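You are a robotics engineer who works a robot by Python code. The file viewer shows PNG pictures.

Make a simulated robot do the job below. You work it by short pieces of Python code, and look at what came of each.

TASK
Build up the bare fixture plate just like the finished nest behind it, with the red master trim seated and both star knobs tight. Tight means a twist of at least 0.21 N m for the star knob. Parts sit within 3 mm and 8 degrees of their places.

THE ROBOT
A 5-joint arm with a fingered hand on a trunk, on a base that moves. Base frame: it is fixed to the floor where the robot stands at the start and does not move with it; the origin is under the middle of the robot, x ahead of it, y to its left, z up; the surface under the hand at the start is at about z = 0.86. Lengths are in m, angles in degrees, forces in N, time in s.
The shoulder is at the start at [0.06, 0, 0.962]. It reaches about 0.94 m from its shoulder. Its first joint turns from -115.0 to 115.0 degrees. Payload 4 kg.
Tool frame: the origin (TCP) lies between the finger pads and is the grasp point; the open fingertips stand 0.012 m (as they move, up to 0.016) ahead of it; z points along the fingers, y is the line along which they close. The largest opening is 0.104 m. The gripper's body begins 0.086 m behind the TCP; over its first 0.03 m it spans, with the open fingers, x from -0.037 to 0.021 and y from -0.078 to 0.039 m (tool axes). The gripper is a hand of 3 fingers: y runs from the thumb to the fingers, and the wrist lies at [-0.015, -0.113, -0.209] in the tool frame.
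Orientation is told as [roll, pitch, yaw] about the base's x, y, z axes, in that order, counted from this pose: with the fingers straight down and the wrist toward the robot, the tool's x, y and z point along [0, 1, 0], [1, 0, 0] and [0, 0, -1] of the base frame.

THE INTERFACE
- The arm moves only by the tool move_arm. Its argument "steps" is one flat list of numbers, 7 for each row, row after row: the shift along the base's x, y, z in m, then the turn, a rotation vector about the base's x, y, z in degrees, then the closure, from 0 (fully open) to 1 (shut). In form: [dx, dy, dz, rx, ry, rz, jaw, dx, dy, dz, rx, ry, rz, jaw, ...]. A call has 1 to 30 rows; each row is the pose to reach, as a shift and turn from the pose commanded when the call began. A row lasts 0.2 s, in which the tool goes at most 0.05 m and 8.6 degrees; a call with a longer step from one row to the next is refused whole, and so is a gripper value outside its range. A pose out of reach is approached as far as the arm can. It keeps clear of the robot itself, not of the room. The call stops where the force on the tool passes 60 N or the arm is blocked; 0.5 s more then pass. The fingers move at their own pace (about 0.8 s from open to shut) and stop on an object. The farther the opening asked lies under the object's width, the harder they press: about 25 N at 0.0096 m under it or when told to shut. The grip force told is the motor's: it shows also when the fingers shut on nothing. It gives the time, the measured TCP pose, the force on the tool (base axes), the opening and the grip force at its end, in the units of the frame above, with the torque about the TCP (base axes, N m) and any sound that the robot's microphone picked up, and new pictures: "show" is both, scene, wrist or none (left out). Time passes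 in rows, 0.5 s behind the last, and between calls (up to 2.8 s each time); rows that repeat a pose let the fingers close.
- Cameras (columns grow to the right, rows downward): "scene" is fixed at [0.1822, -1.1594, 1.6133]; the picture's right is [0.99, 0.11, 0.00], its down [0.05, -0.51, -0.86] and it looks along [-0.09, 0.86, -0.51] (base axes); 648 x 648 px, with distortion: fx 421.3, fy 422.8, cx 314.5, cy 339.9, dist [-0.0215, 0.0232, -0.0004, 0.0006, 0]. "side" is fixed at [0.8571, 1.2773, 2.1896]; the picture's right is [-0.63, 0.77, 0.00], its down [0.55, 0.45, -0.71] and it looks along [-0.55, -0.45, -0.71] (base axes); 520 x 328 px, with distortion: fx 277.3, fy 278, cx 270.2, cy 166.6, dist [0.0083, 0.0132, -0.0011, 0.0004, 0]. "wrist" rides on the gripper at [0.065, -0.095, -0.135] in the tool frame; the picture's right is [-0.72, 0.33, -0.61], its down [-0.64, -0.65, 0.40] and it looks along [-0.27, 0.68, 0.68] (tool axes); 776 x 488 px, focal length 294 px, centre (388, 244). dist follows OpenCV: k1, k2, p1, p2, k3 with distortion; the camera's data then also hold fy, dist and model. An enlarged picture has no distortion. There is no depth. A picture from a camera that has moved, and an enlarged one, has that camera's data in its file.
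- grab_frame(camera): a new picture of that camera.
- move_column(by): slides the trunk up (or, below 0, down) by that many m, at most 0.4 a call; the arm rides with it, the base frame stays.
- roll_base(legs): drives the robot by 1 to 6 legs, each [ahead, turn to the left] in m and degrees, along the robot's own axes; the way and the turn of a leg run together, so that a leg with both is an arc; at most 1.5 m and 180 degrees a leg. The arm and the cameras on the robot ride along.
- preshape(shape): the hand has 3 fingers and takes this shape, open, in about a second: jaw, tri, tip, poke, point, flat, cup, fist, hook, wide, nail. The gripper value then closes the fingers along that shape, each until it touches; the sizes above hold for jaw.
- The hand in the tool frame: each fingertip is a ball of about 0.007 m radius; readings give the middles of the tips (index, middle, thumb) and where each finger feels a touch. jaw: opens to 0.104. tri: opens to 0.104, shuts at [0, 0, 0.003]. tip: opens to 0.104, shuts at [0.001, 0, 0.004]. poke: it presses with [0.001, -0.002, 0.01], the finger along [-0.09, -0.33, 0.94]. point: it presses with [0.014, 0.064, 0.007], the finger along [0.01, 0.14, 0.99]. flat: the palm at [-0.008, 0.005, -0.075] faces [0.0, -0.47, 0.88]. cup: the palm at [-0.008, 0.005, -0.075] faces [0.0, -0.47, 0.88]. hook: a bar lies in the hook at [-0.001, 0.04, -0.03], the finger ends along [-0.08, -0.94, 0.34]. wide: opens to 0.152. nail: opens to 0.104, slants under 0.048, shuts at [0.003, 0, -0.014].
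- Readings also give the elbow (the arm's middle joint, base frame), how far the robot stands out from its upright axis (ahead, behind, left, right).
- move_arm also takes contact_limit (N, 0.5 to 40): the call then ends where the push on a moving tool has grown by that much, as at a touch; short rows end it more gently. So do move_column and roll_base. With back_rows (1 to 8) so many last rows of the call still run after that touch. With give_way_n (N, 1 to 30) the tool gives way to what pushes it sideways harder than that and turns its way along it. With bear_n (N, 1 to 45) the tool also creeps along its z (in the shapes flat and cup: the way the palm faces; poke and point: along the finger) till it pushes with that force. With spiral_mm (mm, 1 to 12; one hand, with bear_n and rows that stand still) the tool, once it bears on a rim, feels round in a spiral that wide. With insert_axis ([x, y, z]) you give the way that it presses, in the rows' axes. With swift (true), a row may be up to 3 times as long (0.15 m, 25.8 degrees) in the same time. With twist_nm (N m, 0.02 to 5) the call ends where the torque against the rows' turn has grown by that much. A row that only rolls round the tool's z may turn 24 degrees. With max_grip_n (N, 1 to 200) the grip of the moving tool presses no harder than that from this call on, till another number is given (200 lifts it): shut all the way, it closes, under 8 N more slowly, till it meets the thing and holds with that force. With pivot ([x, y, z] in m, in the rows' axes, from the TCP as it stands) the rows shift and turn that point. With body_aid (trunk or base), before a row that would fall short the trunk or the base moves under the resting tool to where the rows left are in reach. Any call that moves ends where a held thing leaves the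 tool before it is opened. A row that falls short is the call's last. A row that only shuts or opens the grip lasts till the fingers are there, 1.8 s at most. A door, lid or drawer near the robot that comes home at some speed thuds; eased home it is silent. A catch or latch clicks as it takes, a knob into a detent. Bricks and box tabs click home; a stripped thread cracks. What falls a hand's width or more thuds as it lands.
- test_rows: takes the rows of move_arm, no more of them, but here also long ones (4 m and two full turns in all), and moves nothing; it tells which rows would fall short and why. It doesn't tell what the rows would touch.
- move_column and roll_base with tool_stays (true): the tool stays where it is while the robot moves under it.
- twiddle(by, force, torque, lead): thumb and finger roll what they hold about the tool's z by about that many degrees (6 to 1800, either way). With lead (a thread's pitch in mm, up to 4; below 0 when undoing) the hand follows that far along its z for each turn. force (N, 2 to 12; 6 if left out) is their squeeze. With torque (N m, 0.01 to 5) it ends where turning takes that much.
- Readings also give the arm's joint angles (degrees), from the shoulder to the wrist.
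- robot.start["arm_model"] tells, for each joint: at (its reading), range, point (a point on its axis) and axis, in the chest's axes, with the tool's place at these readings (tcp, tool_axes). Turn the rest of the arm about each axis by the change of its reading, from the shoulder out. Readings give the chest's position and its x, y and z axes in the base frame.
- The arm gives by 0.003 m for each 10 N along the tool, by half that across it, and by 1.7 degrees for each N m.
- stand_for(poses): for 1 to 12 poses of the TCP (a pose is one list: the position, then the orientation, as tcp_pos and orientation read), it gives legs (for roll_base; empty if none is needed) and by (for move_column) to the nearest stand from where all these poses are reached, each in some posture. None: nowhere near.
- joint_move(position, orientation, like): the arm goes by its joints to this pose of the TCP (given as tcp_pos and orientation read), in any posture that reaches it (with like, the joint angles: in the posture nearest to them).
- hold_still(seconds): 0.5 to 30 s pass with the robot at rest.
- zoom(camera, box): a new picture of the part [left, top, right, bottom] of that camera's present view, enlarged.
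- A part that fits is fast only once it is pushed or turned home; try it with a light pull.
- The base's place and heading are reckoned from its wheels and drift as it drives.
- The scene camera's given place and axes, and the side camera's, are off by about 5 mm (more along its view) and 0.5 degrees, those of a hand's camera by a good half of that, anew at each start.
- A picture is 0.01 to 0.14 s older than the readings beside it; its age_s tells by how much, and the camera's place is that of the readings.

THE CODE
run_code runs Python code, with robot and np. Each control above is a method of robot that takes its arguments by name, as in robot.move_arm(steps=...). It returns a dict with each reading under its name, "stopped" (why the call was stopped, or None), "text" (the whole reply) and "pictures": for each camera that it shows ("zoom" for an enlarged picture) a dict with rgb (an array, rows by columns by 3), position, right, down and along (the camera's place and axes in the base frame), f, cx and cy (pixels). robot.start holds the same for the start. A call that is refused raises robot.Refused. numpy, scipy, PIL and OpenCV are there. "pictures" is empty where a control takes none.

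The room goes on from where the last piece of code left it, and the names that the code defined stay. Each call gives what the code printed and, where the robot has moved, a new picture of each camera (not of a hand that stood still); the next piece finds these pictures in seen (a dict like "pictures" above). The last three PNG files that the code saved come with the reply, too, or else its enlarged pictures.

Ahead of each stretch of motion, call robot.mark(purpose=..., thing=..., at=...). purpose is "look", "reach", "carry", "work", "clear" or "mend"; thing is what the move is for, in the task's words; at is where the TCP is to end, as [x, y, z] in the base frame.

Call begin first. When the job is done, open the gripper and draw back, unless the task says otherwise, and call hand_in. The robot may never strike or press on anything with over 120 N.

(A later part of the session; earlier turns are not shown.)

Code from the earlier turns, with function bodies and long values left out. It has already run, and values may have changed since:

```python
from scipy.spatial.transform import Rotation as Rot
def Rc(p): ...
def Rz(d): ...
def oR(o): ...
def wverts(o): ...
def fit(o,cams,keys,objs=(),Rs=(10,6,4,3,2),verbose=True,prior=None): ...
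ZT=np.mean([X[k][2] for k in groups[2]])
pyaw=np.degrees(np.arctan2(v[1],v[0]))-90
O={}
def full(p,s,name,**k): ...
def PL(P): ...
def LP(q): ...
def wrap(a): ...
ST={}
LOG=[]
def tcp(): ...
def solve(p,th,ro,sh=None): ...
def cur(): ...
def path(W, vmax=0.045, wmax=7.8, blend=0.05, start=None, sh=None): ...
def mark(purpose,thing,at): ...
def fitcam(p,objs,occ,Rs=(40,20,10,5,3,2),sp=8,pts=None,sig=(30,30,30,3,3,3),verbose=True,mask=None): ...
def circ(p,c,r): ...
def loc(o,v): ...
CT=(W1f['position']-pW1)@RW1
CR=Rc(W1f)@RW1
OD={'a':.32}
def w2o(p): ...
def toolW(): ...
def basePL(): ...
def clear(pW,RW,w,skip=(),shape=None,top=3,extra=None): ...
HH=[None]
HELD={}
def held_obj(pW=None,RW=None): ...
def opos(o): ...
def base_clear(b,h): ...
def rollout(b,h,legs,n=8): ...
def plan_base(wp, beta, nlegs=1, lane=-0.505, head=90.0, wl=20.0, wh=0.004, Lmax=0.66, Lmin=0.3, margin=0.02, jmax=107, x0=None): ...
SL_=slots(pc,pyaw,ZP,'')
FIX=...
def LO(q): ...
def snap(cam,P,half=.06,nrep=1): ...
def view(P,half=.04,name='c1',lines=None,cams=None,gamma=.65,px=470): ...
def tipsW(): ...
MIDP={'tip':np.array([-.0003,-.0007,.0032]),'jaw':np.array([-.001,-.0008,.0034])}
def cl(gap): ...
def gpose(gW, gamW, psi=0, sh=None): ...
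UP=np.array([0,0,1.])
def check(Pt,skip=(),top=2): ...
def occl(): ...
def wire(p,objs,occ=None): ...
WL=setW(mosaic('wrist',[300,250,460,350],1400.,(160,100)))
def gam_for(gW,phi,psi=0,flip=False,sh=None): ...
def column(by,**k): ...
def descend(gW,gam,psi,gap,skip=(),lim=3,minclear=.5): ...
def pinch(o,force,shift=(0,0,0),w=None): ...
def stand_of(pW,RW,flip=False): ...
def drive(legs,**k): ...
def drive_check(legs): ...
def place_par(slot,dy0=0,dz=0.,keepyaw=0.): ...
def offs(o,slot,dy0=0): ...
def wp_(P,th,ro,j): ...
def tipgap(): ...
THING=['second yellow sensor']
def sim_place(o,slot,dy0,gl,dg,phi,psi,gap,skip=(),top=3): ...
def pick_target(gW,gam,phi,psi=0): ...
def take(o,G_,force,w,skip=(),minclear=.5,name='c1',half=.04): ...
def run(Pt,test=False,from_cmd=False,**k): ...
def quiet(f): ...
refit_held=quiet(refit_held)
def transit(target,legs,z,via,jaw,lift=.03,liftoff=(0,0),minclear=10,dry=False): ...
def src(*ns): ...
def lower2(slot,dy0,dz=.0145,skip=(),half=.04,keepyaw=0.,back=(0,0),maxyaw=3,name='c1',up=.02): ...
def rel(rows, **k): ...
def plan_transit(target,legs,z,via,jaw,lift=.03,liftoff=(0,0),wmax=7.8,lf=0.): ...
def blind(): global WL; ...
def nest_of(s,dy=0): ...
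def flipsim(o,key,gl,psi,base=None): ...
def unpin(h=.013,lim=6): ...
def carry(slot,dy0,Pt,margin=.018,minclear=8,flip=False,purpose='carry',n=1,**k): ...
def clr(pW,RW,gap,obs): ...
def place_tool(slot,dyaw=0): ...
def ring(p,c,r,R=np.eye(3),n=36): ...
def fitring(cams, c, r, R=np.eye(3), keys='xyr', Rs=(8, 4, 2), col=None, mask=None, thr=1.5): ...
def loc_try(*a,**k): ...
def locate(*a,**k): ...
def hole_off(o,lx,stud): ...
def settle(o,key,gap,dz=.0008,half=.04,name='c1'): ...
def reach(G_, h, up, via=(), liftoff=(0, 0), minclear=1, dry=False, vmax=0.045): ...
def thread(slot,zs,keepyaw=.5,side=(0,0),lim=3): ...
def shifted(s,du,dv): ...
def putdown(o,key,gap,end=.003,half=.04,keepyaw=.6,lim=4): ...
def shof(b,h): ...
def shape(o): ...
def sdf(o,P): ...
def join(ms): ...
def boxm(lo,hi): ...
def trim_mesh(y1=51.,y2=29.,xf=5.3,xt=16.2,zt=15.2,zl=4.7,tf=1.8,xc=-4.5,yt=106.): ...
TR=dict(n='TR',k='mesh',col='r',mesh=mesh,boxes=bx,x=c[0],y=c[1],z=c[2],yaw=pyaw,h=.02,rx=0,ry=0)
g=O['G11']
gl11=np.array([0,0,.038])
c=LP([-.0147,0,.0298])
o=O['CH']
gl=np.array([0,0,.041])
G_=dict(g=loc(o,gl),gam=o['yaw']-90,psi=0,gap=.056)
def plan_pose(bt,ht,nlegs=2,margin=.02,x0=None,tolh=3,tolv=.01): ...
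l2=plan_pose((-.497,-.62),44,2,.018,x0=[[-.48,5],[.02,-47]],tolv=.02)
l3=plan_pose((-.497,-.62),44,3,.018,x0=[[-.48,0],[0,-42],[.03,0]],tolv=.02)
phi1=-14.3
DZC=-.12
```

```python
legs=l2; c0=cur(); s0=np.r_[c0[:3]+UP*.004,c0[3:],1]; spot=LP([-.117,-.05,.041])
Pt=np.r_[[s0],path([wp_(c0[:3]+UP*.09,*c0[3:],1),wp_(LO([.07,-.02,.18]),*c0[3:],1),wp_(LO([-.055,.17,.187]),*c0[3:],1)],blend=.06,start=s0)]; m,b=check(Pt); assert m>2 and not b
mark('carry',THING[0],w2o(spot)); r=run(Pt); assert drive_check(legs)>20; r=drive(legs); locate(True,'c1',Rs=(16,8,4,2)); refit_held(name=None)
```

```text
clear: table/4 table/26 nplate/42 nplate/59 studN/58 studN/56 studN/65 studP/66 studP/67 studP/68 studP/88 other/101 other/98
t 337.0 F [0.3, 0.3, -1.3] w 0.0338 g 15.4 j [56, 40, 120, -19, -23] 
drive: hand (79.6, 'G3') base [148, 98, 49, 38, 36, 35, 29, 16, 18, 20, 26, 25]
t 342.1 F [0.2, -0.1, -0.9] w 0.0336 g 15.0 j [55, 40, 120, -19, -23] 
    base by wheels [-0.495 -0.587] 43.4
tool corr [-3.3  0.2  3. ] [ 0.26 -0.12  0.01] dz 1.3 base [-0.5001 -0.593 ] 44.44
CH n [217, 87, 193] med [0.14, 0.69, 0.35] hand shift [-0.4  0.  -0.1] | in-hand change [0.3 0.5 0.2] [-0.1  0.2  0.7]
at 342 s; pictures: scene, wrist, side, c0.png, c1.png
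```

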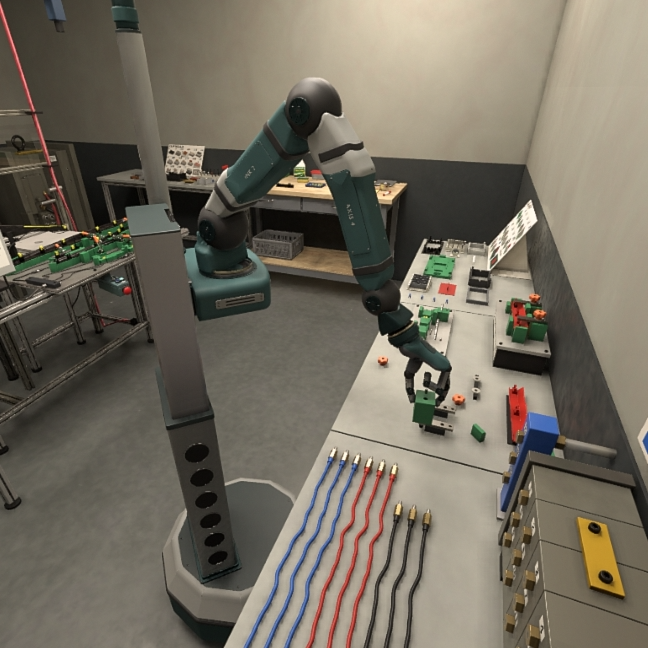

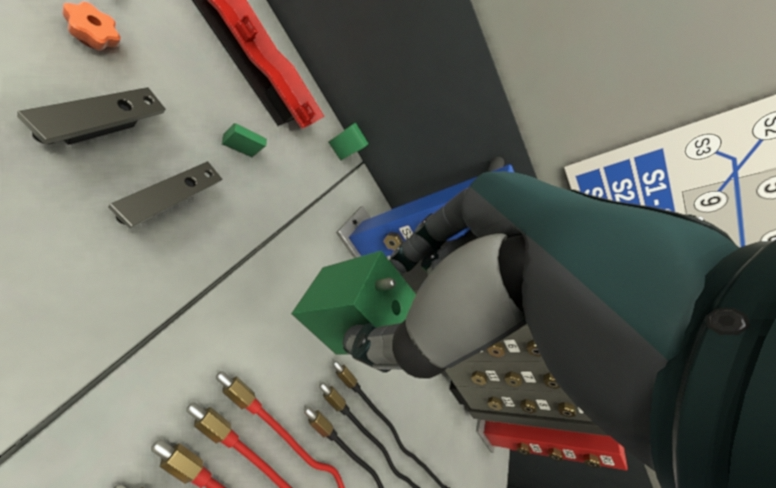

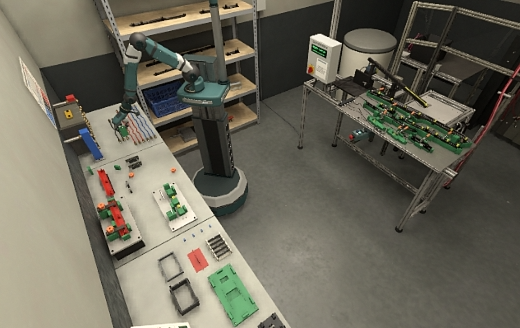

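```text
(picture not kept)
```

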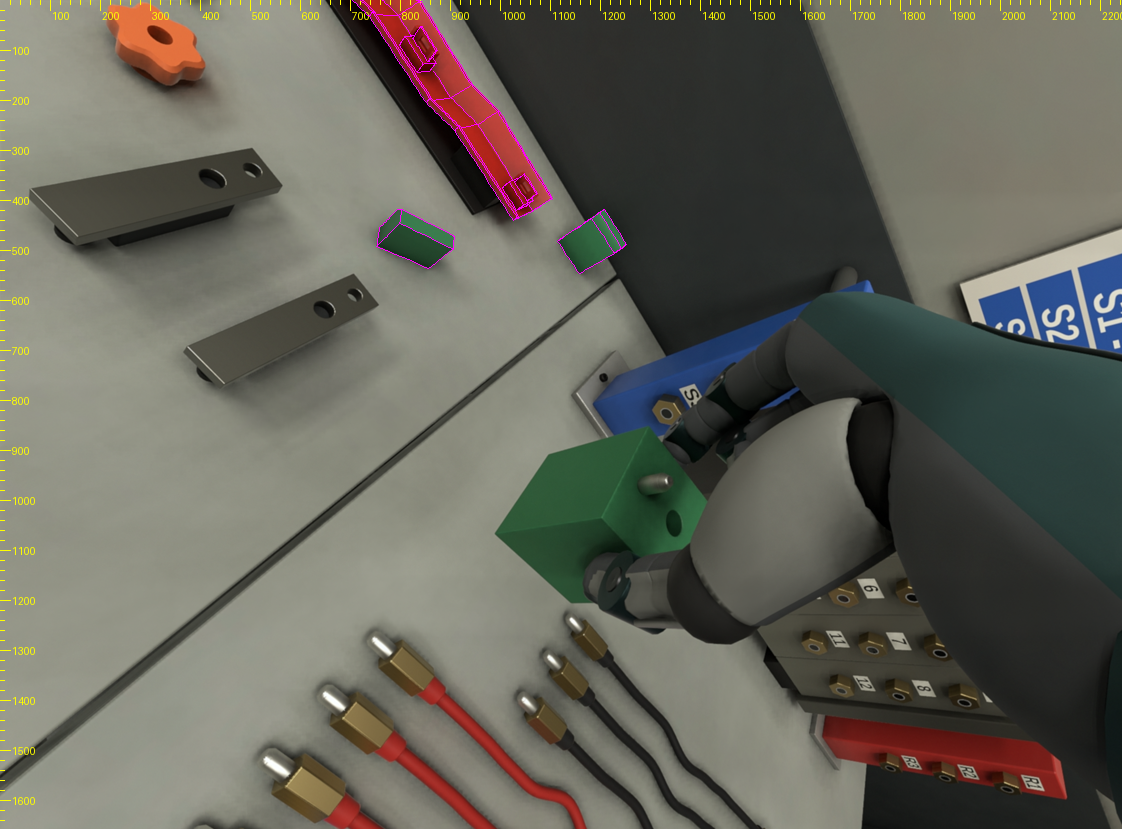

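```python
TWB=WL
q=LP([-.117,-.05,0]); tmp=dict(o,n='tmp',x=q[0],y=q[1],z=q[2],yaw=pyaw+163,rx=0,ry=0); p,th,ro,dy=place_par(tmp,0,.145); tmp['yaw']+=dy; print(tmp['yaw']-pyaw)
Pt=path([wp_(LO([-.07,-.36,.19]),th,ro,1),wp_(p,th,ro,1)],blend=.15); m,b=check(Pt); assert m>10 and not b
r=run(Pt); locate(False,Rs=(16,8,4,2)); refit_held(name=None); d=offs(o,tmp)
pW,RW=toolW(); print([clear(pW-UP*z,RW,.04,skip=('CH',),top=2,extra=wverts(o)[0]-UP*z) for z in(.06,.12)]); assert np.hypot(d[0],d[1])<6 and d[2]>135
r=column(-.12); locate(False,Rs=(16,8,4,2)); refit_held(name='c1'); d=offs(o,tmp)
```

```text
163.29153421010398
clear: bar2/133 bar2/117 bar2/115 bar2/116 bar1/121 bar1/126 bar1/142 K1/131 K1/124 K1/123 G7/119 G7/97 G3/91 G3/89 G3/92 G3/96
t 346.5 F [-0.7, -0.1, -0.8] w 0.0333 g 15.3 j [-11, 46, 103, -9, -22] 
tool corr [ 3.7 -0.3  0.5] [ 0.52  0.22 -0.14] dz 1.6 base [-0.4982 -0.5923] 44.35
CH n [162, 77, 193] med [0.38, 0.45, 0.18] hand shift [-0.5  0.3 -0.2] | in-hand change [0.  0.5 0.5] [-0.1  0.3  0.1]
off slot mm [  3.1   0.2 145.1] yaw -0.3 lean u,v [ 0.3 -0.2]
[[(52.1, 'G3', 73), (70.6, 'SH', 73)], [(18.8, 'plate', 73), (24.9, 'table', 77)]]
t 348.6 F [0.6, 0.1, -1.7] w 0.0329 g 14.8 j [-11, 46, 103, -9, -23] 
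tool corr [ 0.4 -0.  -0.4] [ 0.41  0.24 -0.03] dz 1.1 base [-0.4992 -0.5915] 44.32
CH n [152, 71, 192] med [0.29, 0.13, 0.18] hand shift [ 0.  -0.  -0.1] | in-hand change [-0.5 -0.1  0.2] [ 0.  -0.3 -0.6]
off slot mm [ 4.  -0.1 25.6] yaw 0.2 lean u,v [0.1 0.1]
at 349 s; pictures: scene, wrist, side, c0.png, c1.png
```

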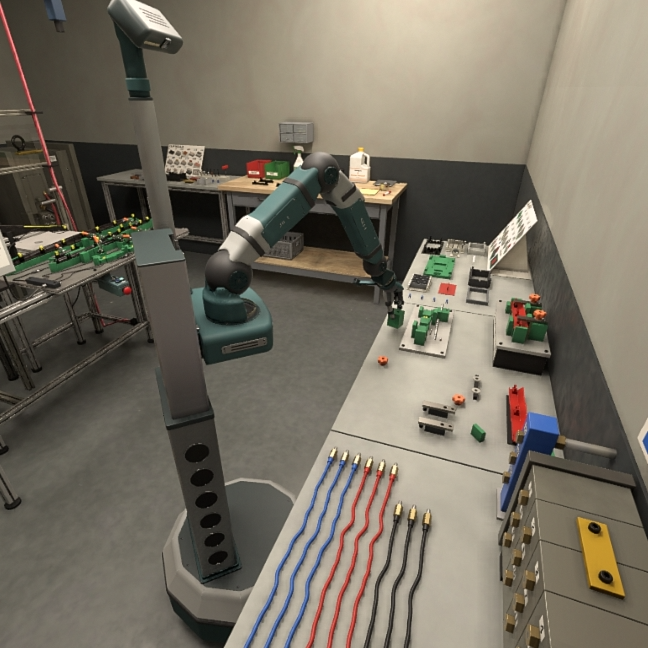

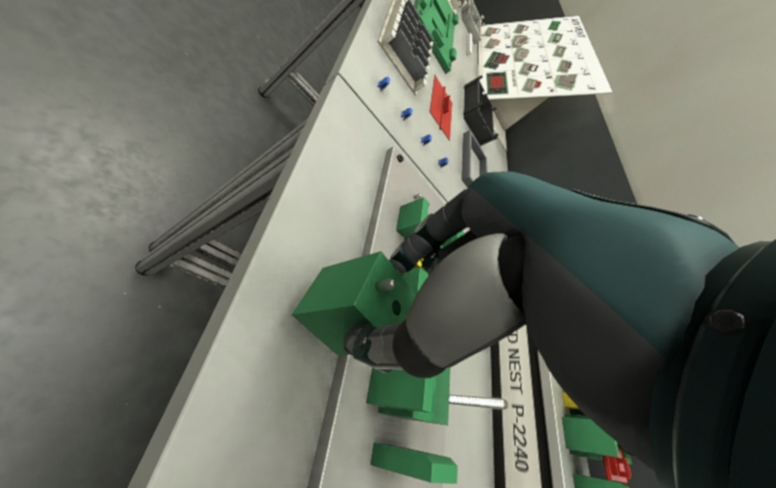

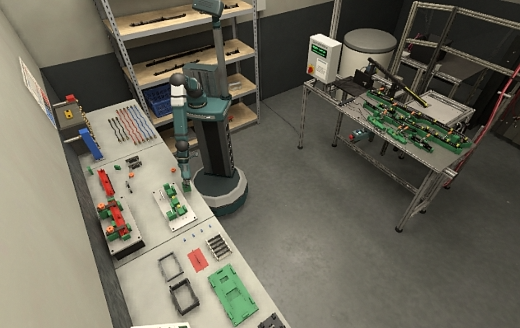

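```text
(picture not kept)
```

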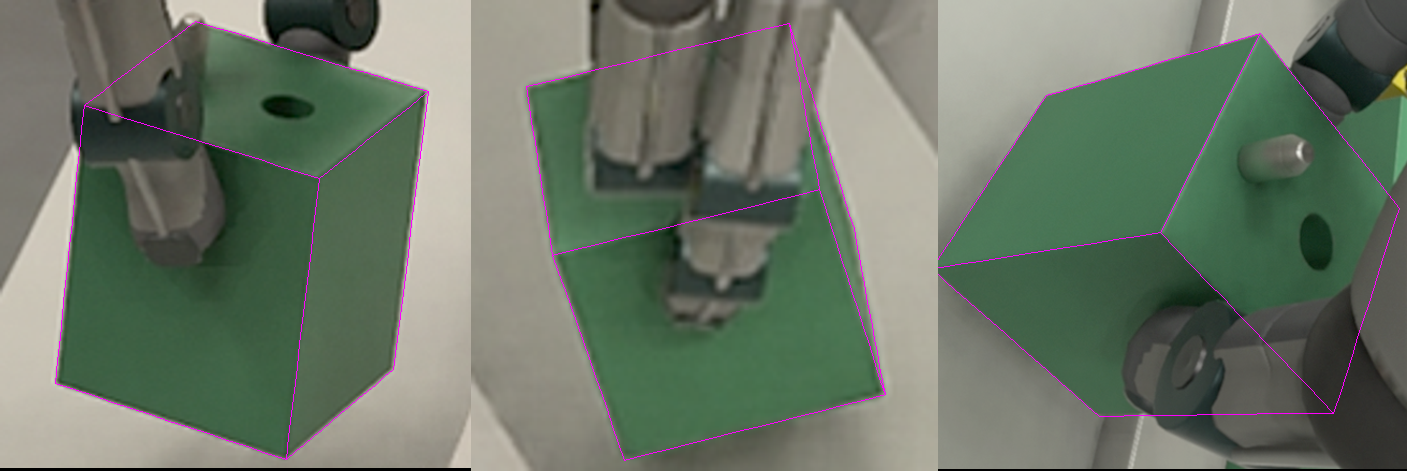

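```python
r=rel([(-.002,0,-z) for z in(.005,.010,.015,.019,.022,.024,.0255,.027)],contact_limit=4); locate(False,Rs=(10,5,3,2)); refit_held(name=None); d=offs(o,tmp); assert abs(d[2])<1.5
mark('clear',THING[0],tcp()[0]+UP*.06); r=rel([(0,0,max(ST['wrist_force'][2],0)/2500,cl(.052))]*3); HELD.clear(); o.update(z=ZT,rx=0,ry=0)
locate(False,Rs=(10,5,3,2)); c=loc(o,[0,0,.027]); cams=[snap('scene',c,.045),snap('side',c,.045),WL]; fit(o,cams,['x','y','yaw'],occl(),Rs=(5,3,2)); print(PL(opos(o)),o['yaw']-pyaw)
o=O['G11']; THING[0]='tall back guide'; gl=np.array([0,0,.039]); G_=dict(g=loc(o,gl),gam=o['yaw']-180,psi=-5,gap=.026)
p,th,ro,phi=gpose(G_['g'],G_['gam'],G_['psi']); print(phi,solve(p,th,ro)[1:],clear(*pick_target(G_['g'],G_['gam'],phi,-5),.026,skip=('G11',)),sim_place(o,SL_['bN'],0,gl,180,phi,-5,.024))
reach(G_,.03,.065,via=[((-.06,-.22,.13),.4),((.15,-.5,.135),.9)],dry=True)
```

```text
t 350.4 F [-1.3, 0.9, 2.6] w 0.0329 g 14.9 j [-11, 50, 102, -11, -22] 
tool corr [ 0.5  2.6 -0.5] [0.07 0.26 0.03] dz 0.5 base [-0.4987 -0.5894] 44.36
CH n [150, 69, 193] med [0.37, 0.16, 0.19] hand shift [ 0.1  0.  -0.1] | in-hand change [-0.2 -0.3 -0.3] [ 0.3 -0.1 -0.1]
off slot mm [ 2.5 -1.1 -0.2] yaw 0.2 lean u,v [0.1 0.4]
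t 352.1 F [-0.6, -0.3, -0.3] w 0.052 g 0.1 j [-12, 50, 102, -11, -22] 
tool corr [0.7 0.3 0.1] [0.4  0.17 0.05] dz 0.5 base [-0.4973 -0.5892] 44.41
CH x=333.1 y=174.3 yaw=148.8 | n [149, 67, 189] med 0.25
[-0.1145 -0.0511  0.    ] 163.53361180254194
-4.21322697890756 (array([46.6836, 77.5016, 44.0108, 16.3086, -6.2587]), np.float64(0.6714883622151833), np.float64(-20.823187907354523)) [(8.0, 'wall', 10), (30.1, 'table', 41), (36.0, 'TR', 45)] [(11.4, 'SH', 41), (12.9, 'SM', 41), (14.7, 'Y1', 41)]
lean -4.2
clear: CH/5 CH/14 CH/46 CH/55 G3/58 G7/65 G7/91 K1/107 table/120 table/120 bar1/109 bar1/96 bar1/92 bar1/94 G10/93 TR/84 TR/70 wall/54 wall/14 wall/8 wall/8 wall/8
at 352 s; pictures: scene, wrist, side, c0.png
```

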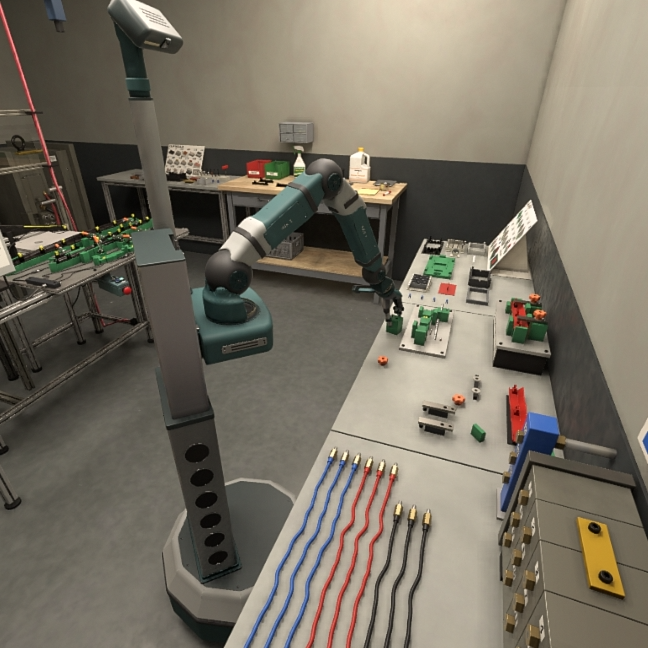

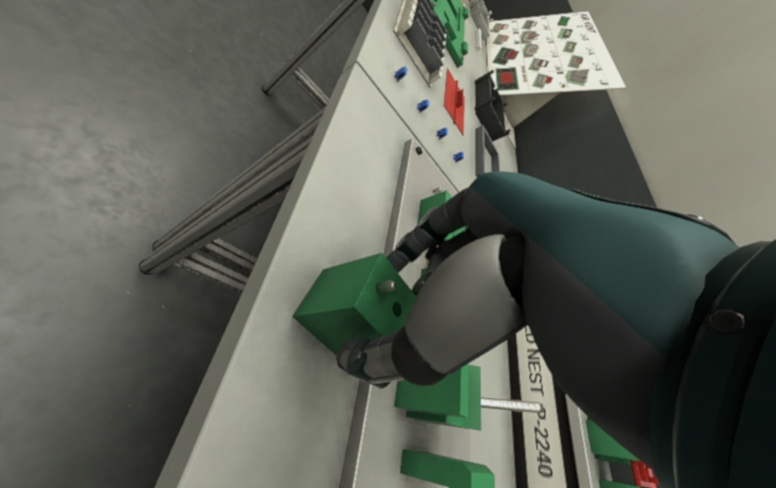

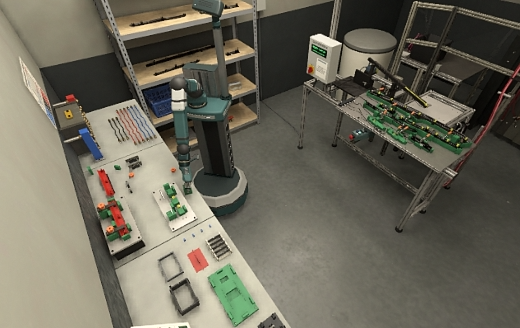

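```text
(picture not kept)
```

```python
Gh=dict(G_,g=G_['g']+Rz(pyaw)@[-.025,0,0]); reach(Gh,.036,.065,via=[((-.06,-.22,.13),.4),((.15,-.5,.135),.9)])
c=loc(o,[0,0,.025]); cams=[snap('side',c,.045),WL,TWB]; o2=dict(o); hh=HH[0]; fit(o2,cams[:2],['x','y','yaw'],occl(),Rs=(6,4,3,2)); print((PL(opos(o2))-PL(opos(o)))*1e3,o2['yaw']-o['yaw'])
view(c,.05,'c1',lambda p:wire(p,[o2]),cams=cams[:2]); print(PL(toolW()[0]))
```

```text
lean -4.3
clear: CH/5 CH/13 CH/46 CH/54 G3/56 G7/63 G7/86 K1/105 table/120 table/120 bar1/115 bar1/99 bar1/92 bar1/93 bar2/94 G10/91 TR/77 TR/76 wall/38 G11/30 G11/22 G11/18
t 356.9 F [-1.0, 0.1, 0.7] w 0.0275 g 0.0 j [47, 67, 59, 12, -6] 
LOCATE REJECTED [ 0.9 -0.2 -4.4] [ 0.19  1.85 -0.26]
G11 x=638.0 y=-439.6 yaw=168.0 | n [64, 26] med 0.27
[-0.0606  1.2049  0.    ] 0.03065007922234031
[ 0.3122 -0.5676  0.0782]
at 357 s; pictures: scene, wrist, side, c0.png, c1.png
```

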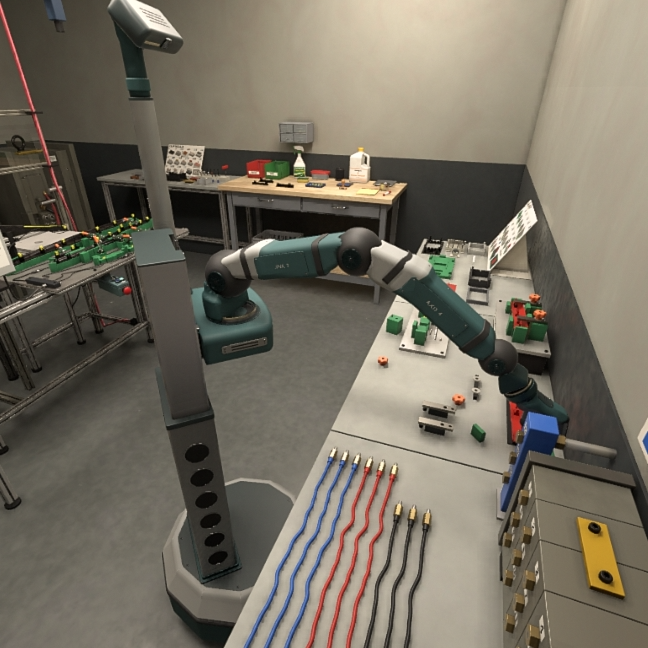

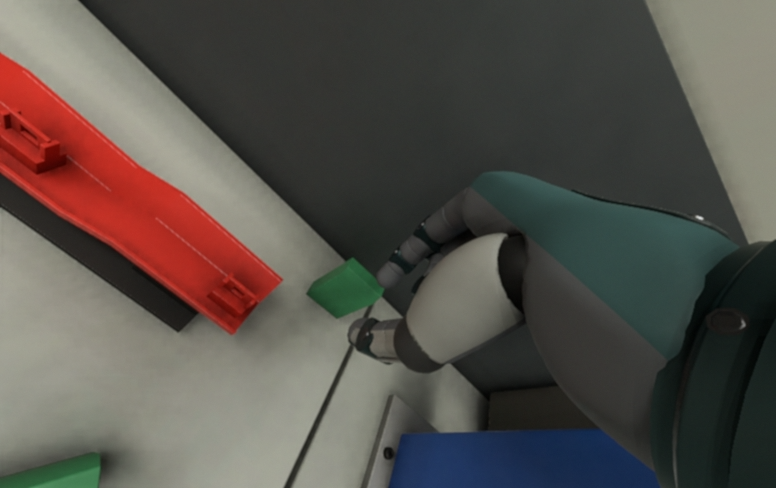

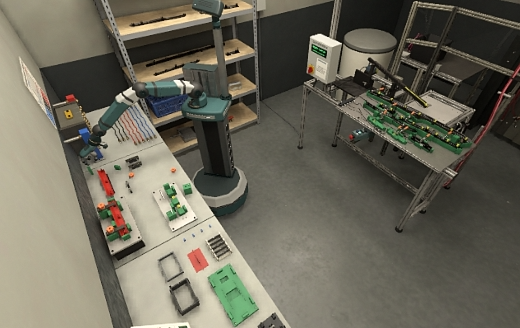

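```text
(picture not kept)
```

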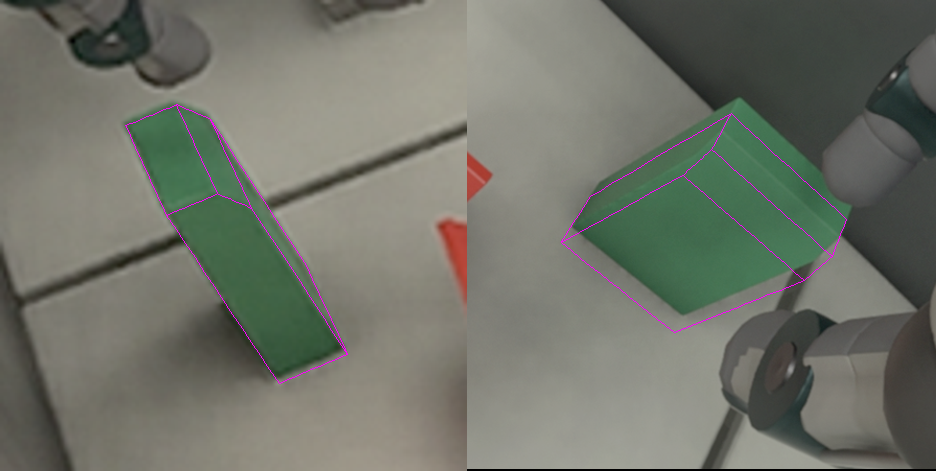

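```python
m_=blind(); pW,RW=toolW(); print(ST['tcp_pos'],ST.get('tcp_raw'),LOG[-1]['orientation'],ST['orientation'],ST['chest position'])
W_=fitcam(m_,[TR,O['G10'],O['G11']],occl(),Rs=(30,16,8,4,2),sig=(5,5,3,.3,.3,.7)); Rw=Rc(W_).T@CR; pw=W_['position']-Rw@CT
print(((pw-pW)@Rz(pyaw)*1e3).round(1),np.degrees(Rot.from_matrix(Rw@RW.T).as_rotvec()).round(2))
full(W_,.55,'c1',lines=wire(W_,[TR,O['G10'],O['G11']],occl()),tick=0,gamma=.7)
t1=pW+np.array(ST['fingertips'])@RW.T; t2=pw+np.array(ST['fingertips'])@Rw.T; c=t1[[0,2]].mean(0); D_=snap('side',c,.06,2)
view(c,.035,'c2',lambda p:[circ(p,t,.007) for t in t1[[0,2]]],cams=[D_],px=500); view(c,.035,'c3',lambda p:[circ(p,t,.007) for t in t2[[0,2]]],cams=[D_],px=500);
```

```text
[np.float64(0.5906900170342994), np.float64(-0.46153757587065575), np.float64(0.9384323078439257)] [0.5892, -0.4617, 0.9383] [-4.4, -4.8, -15.5] [np.float64(-4.336223574882818), np.float64(-4.90008249286633), np.float64(-15.648383574215442)] [-0.1834, -0.2248, 1.2181]
cam shift [-5.37 -1.97 -1.38  0.25 -0.28  0.17] n 942 med 0.54 inl 0.87
[-4.1 -2.3 -1.4] [ 0.25 -0.28  0.17]
at 357 s; pictures: c1.png, c2.png, c3.png
```

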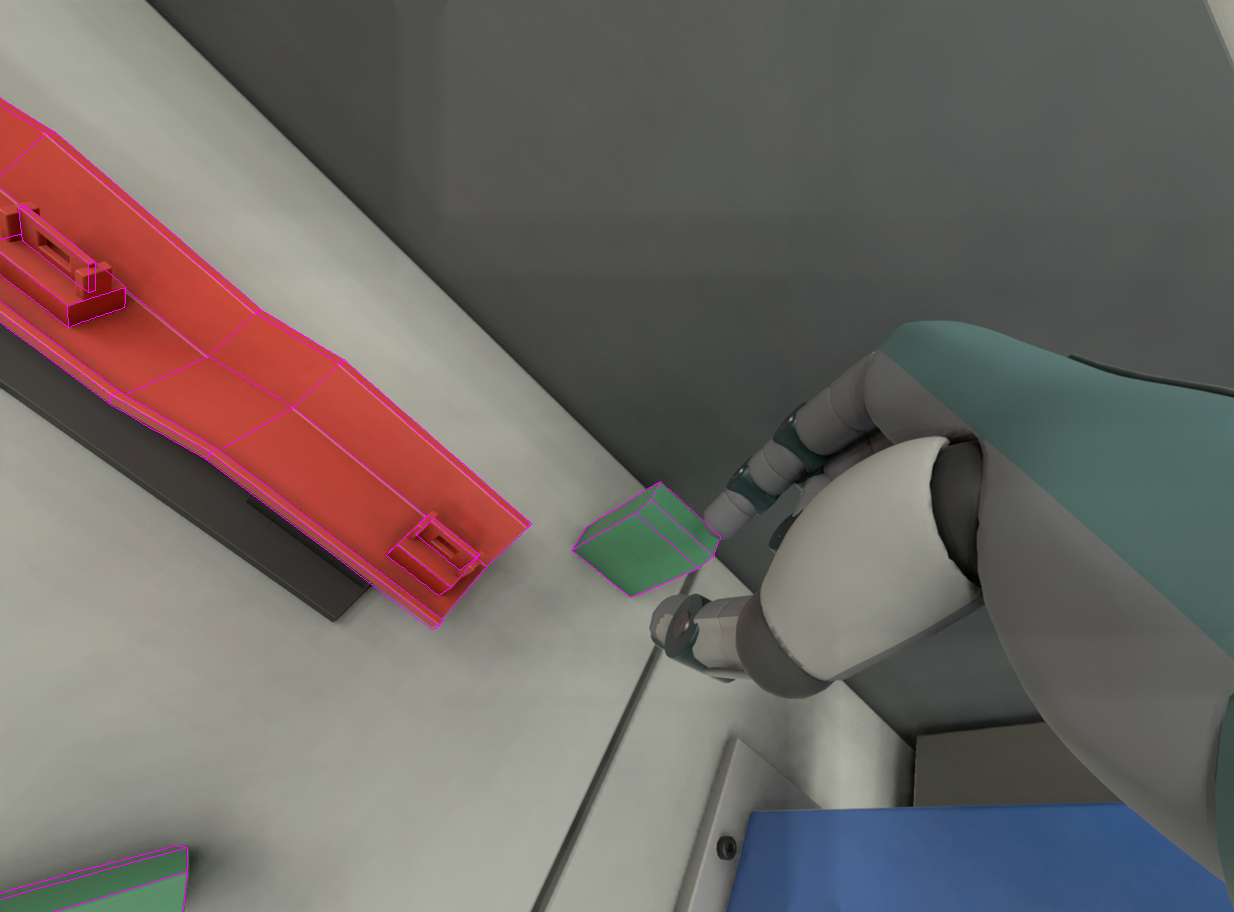

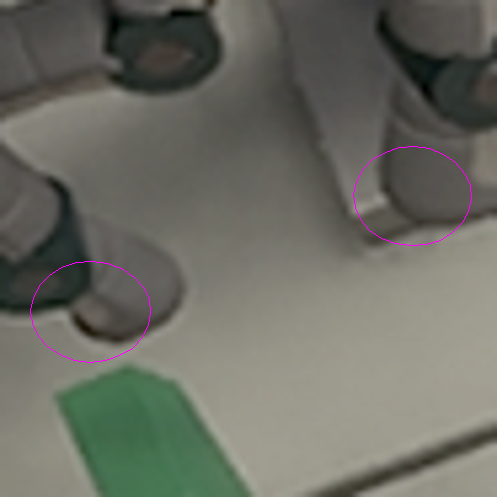

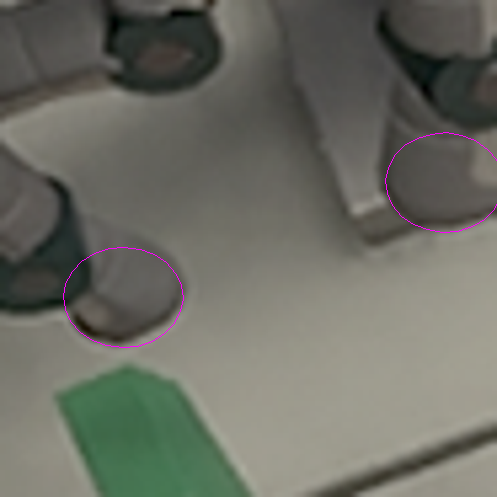

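```python
locate(False,Rs=(30,16,8,4,2),sig=(5,5,3,.3,.3,.7))
p,th,ro,phi=gpose(G_['g'],G_['gam'],G_['psi']); c0=cur(); j=cl(G_['gap']); a_=c0[:3]; b_=p+UP*.024
Pt=np.array([wp_(a_+(b_-a_)*s+UP*z,th,ro,j) for s,z in((.3,.001),(.65,.001),(.9,0),(1,0))]); m,b=check(Pt); assert m>5 and not b
r=run(Pt); locate(False,Rs=(16,8,4,2))
_rh=refit_held
def refit2(cams=None,**k):
    c=loc(held_obj(),[0,0,HELD['o']['h']/2]); return _rh([snap('side',c,.04),WL],**k)
r=descend(G_['g'],G_['gam'],G_['psi'],G_['gap']); assert not r['stopped']
locate(False,Rs=(16,8,4,2)); pW,RW=toolW(); d=G_['g']-(pW+RW@MIDP['tip']); print('off',(d@RW*1e3).round(1)); assert np.linalg.norm(d)<.004
d[2]*=.7; r=pinch(o,11,Rz(-OD['a'])@d,.0138); HELD['w']=tipgap()-.002; print(tipgap()); locate(False,Rs=(16,8,4,2)); refit2(name='c1'); print(((tipsW()-opos(o))@oR(o)*1e3).round(1)[[0,2]])
```

```text
tool corr [-4.1 -2.4 -1.4] [ 0.29 -0.31  0.18] dz -0.8 base [-0.501  -0.5943] 44.59
clear: G11/14 G11/10 G11/10 wall/8
t 358.1 F [-0.5, 0.0, 0.0] w 0.0275 g 0.2 j [46, 75, 44, 18, -6] 
tool corr [ 1.1  0.5 -1.1] [ 0.44 -0.54 -0.07] dz -1.9 base [-0.4999 -0.5927] 44.51
clear: G11/6 G11/6 G11/6
t 359.4 F [-0.3, -0.1, -0.4] w 0.0275 g 0.0 j [46, 78, 43, 17, -6] 
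tool corr [ 0.2 -1.2  1.4] [ 0.51 -0.57 -0.02] dz -0.5 base [-0.4998 -0.5936] 44.49
off [ 1.1 -0.4  1.3]
t 361.7 F [-0.6, 0.2, -0.5] w 0.0098 g 10.7 j [46, 78, 43, 17, -6] 
    tips [[0.0008, 0.0096, 0.0043], [-0.009, -0.0033, -0.0558], [0.0001, -0.0129, 0.0029]]
0.011
tool corr [-0.5  0.2  0.3] [-0.18 -0.28 -0.03] dz -0.2 base [-0.5003 -0.593 ] 44.46
G11 n [57, 179] med [0.31, 0.31] hand shift [ 0.  0. -0.] | in-hand change [-0.9  0.9  0.1] [-1.9 -0.3 -1.1]
[[-10.8  -1.5  38.5]
 [ 11.8  -1.4  38.7]]
at 362 s; pictures: scene, wrist, side, c0.png, c1.png
```

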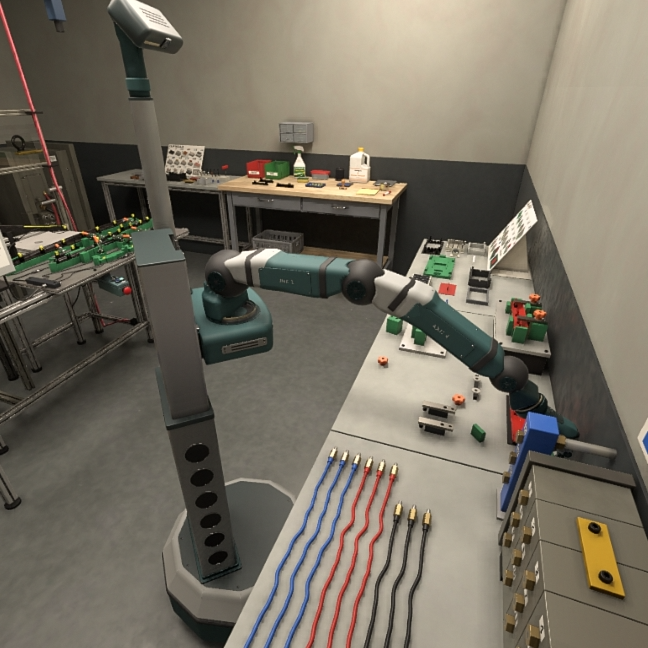

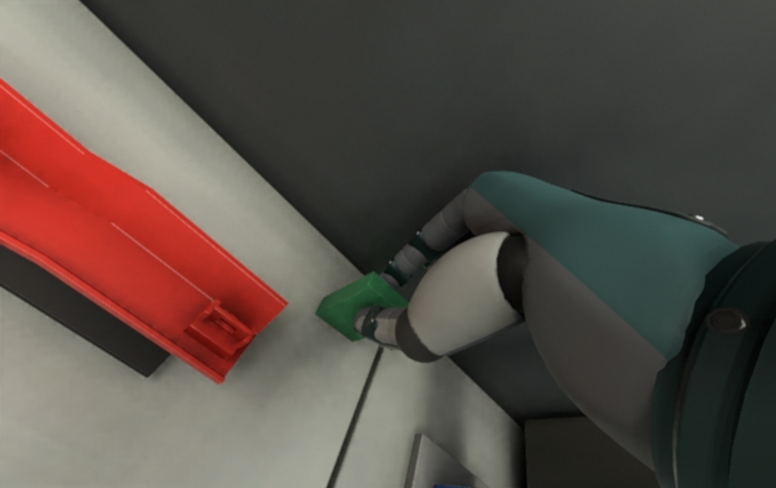

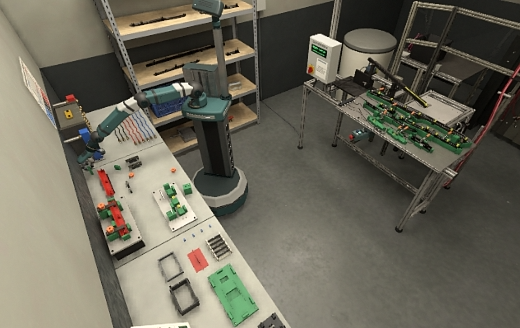

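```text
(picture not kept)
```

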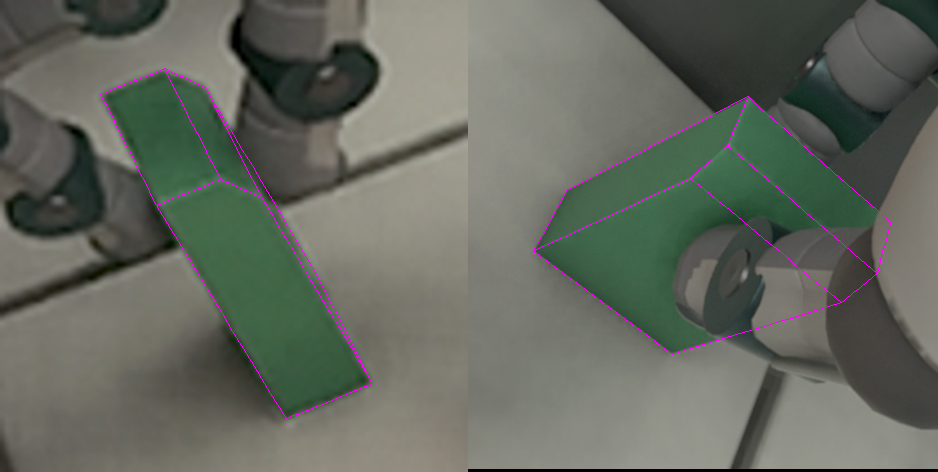

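```python
pWp,RWp=place_tool(SL_['bN'],0); print(stand_of(pWp,RWp))
KB=dict(lane=-.49,head=84,wl=2,wh=.002,Lmin=.28,margin=.018,x0=[[-.04,45],[.58,-5]]); legs=plan_base(*stand_of(pWp,RWp),2,**KB)
for b_,h_ in rollout(*basePL(),legs,4): print(b_.round(3),round(h_),round(base_clear(b_,h_)*1e3))
Pt,m,b=plan_transit((pWp,RWp),legs,.155,[((.12,-.59,.16),.5),((.02,-.72,.16),.8)],1,lift=.075,liftoff=(-.015,0),wmax=8.4); print(FIX['manifold'],PL(opos(FIX['manifold'])),PL(opos(FIX['mould'])),FIX['mould'])
```

```text
(array([-0.1127, -0.0381,  0.2573]), np.float64(-5.61381536930989))
legs [[-0.0304, 34.53], [0.5589, 11.0]] end [-0.461 -0.064] 90.0 wrist r 0.35 clear 0.018 cost 0.79
[-0.505 -0.599] 53 27
[-0.509 -0.605] 62 18
[-0.512 -0.612] 70 20
[-0.514 -0.619] 79 27
[-0.491 -0.482] 82 19
[-0.474 -0.343] 84 52
[-0.464 -0.204] 87 138
[-0.461 -0.064] 90 43
prepose [-0.1506 -0.9132  0.155 ] 139.6 -5.5 res -0.0
clear: table/4 wall/15 wall/32 TR/51 TR/70 manifold/72 manifold/80 manifold/93 manifold/110 table/118 table/117 table/117 table/116 table/115 table/114 table/114 table/113 table/113
18 rows
{'n': 'manifold', 'k': 'box', 'col': None, 'x': np.float64(0.5732996502191896), 'y': np.float64(-0.5612892469768616), 'z': np.float64(0.8607786966316282), 'yaw': np.float64(-14.782393326813278), 't': 0.161, 'w': 0.05799999999999994, 'h': 0.24} [ 0.3055 -0.701   0.    ] [ 0.298 -0.995  0.   ] {'n': 'mould', 'k': 'box', 'col': None, 'x': np.float64(0.49103418436291585), 'y': np.float64(-0.8436447730914574), 'z': np.float64(0.8607786966316282), 'yaw': np.float64(-14.782393326813278), 't': 0.17600000000000002, 'w': 0.4099999999999999, 'h': 0.27}
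at 362 s; pictures: none, as the robot has not moved
```

```python
assert m>2 and not b
mark('carry',THING[0],w2o(pWp)); r=run(Pt); assert not r['stopped']; blind(); refit_held(name=None); refit_held(name=None)
pWp,RWp=place_tool(SL_['bN'],0); print(stand_of(pWp,RWp)); legs=plan_base(*stand_of(pWp,RWp),2,**KB)
assert drive_check(legs)>8; r=drive(legs); assert not r['stopped']; locate(True,'c1',Rs=(16,8,4,2)); refit_held(name=None); refit_held(name=None); offs(o,SL_['bN']); print(place_par(SL_['bN'],0,.0145),ST['fingertips'])
```

```text
t 365.9 F [-0.1, -0.3, 0.3] w 0.0097 g 11.0 j [95, 22, 132, -14, -6] 
G11 n [118, 19, 177] med [0.36, 1.79, 0.36] hand shift [0.3 0.2 0. ] | in-hand change [ 1.2 -1.8 -3.9] [-0.9  0.2  0.8]
G11 n [120, 23, 175] med [0.31, 1.73, 0.37] hand shift [0.  0.1 0.1] | in-hand change [-0.1  0.1  0.1] [ 0.1 -0.   0. ]
(array([-0.1068, -0.0402,  0.2557]), np.float64(-5.199870866787336))
legs [[-0.031, 34.47], [0.555, 11.04]] end [-0.461 -0.068] 90.0 wrist r 0.356 clear 0.018 cost 0.78
drive: hand (33.9, 'studN') base [27, 25, 18, 23, 17, 27, 19, 19, 50, 108, 105, 46]
t 370.8 F [-1.8, -0.7, -1.2] w 0.0099 g 11.1 j [96, 21, 132, -14, -6] 
    base by wheels [-0.477 -0.078] 91.1
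tool corr [ 1.2 -0.   0.4] [ 0.25 -0.03  0.26] dz 0.2 base [-0.4655 -0.0694] 90.88
G11 n [103, 69, 177] med [0.2, 0.37, 0.16] hand shift [0.  0.1 0. ] | in-hand change [-0.6  1.4  3. ] [1.6 0.7 0.6]
G11 n [103, 71, 177] med [0.16, 0.3, 0.15] hand shift [-0.   0.1 -0. ] | in-hand change [-0.  0.  0.] [0. 0. 0.]
off slot mm [ -5.5   2.7 100.6] yaw -0.4 lean u,v [ 0.7 -0.9]
(array([0.4652, 0.1339, 0.9286]), np.float64(138.9060917642454), np.float64(-6.891268998986073), 0.42917376509547234) [[0.0008, 0.0096, 0.0043], [-0.0077, -0.0019, -0.0588], [0.001, -0.0129, 0.0013]]
at 371 s; pictures: scene, wrist, side, c0.png, c1.png
```

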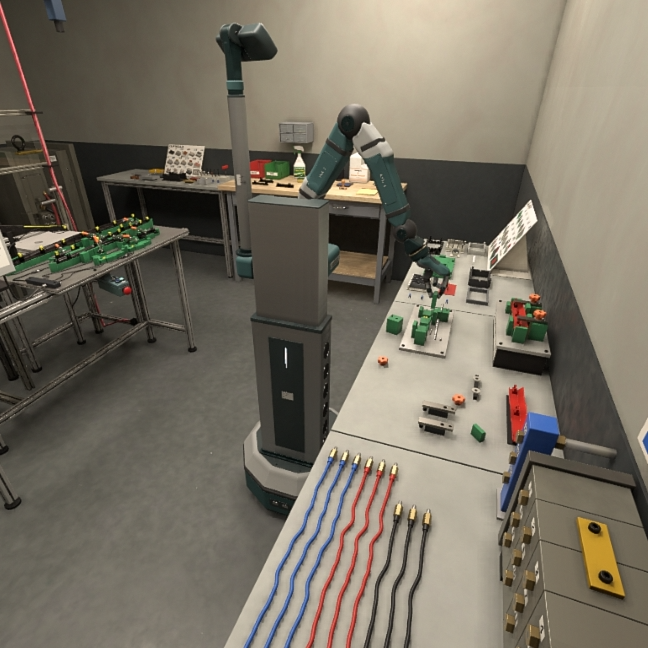

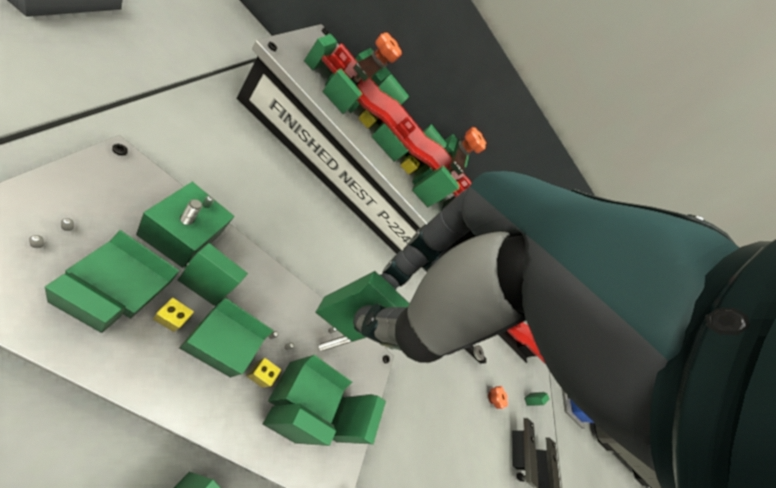

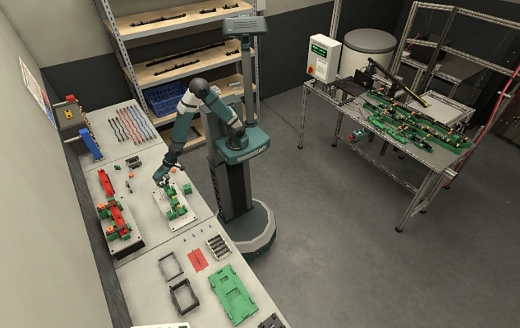

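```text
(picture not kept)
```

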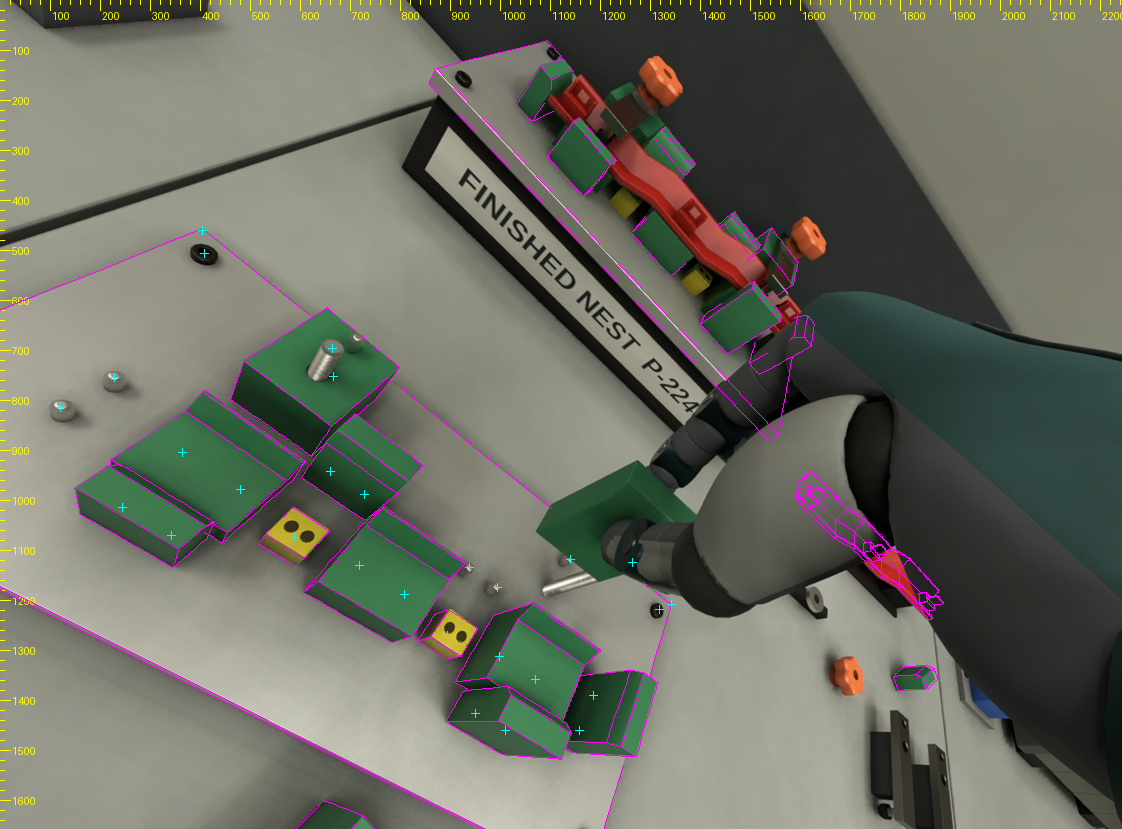

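```python
d=lower2(shifted(SL_['bN'],.001,0),0,dz=.0155,back=(.003,0),maxyaw=3,keepyaw=.3)
if np.hypot(d[0],d[1])<3 and abs(wrap(o['yaw']-SL_['bN']['yaw']))<4: putdown(o,'bN',.024,end=.001)
```

```text
yaw left 0.44
clear: studN/27 studN/21 SH/9 SM/6 SM/6 SM/5 SM/4 SM/3
t 372.9 F [-0.6, -0.6, -0.3] w 0.0099 g 10.8 j [96, 37, 130, -28, -6] 
[[0.0008, 0.0096, 0.0043], [-0.0077, -0.0019, -0.0588], [0.001, -0.0129, 0.0013]]
tool corr [-0.4  1.1  0.3] [ 0.29 -0.07 -0.13] dz 0.6 base [-0.4656 -0.0675] 90.75
G11 n [114, 66, 155] med [0.29, 0.27, 0.22] hand shift [0.2 0.  0.1] | in-hand change [-0.1  0.2  0.4] [ 0.2  0.2 -0.2]
off slot mm [-0.2  1.1 15.7] yaw 0.4 lean u,v [ 0.2 -0.3]
G11 n [115, 64, 155] med [0.28, 0.29, 0.22] hand shift [ 0.  -0.1  0. ] | in-hand change [ 0.  -0.  -0.1] [-0. -0.  0.]
off slot mm [-0.1  1.1 15.8] yaw 0.4 lean u,v [ 0.2 -0.3]
t 373.9 F [0.4, 0.0, -0.1] w 0.0099 g 10.6 j [96, 38, 130, -29, -7] 
tool corr [-0.1 -0.8 -0.3] [0.13 0.04 0.12] dz 0.3 base [-0.4654 -0.0692] 90.87
G11 n [107, 63, 147] med [0.31, 0.44, 0.23] hand shift [ 0.1 -0.   0.1] | in-hand change [-0.1 -0.1 -0.1] [ 0.  -0.2  0. ]
off slot mm [-0.3 -0.6 10.1] yaw 0.4 lean u,v [ 0. -0.]
t 375.7 F [0.5, 0.0, -0.2] w 0.0099 g 10.9 j [96, 39, 129, -30, -7] 
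tool corr [ 1.  -0.3 -1.1] [ 0.12  0.04 -0.05] dz -0.7 base [-0.4642 -0.0692] 90.82
G11 n [95, 65, 126] med [0.39, 0.38, 0.18] hand shift [0.2 0.1 0.1] | in-hand change [-0.8  0.6  0.3] [-0.4 -1.3  0.5]
off slot mm [ 0.4 -0.2  0.7] yaw -0.1 lean u,v [-0.5  1.2]
t 377.3 F [-0.4, 0.2, -0.3] w 0.0244 g 0.0 j [96, 39, 129, -30, -7] 
tool corr [-0.3 -0.5  0.3] [ 0.15  0.02 -0.03] dz -0.4 base [-0.4642 -0.0693] 90.79
G11 n [102, 65, 132] med [0.24, 0.51, 0.18] hand shift [0.2 0.  0. ]
off slot mm [ 0.6 -0.2 -0.2] yaw -0.2 lean u,v [ 0.1 -0.1]
seated True
at 377 s; pictures: scene, wrist, side, c2.png, c0.png, c1.png
```

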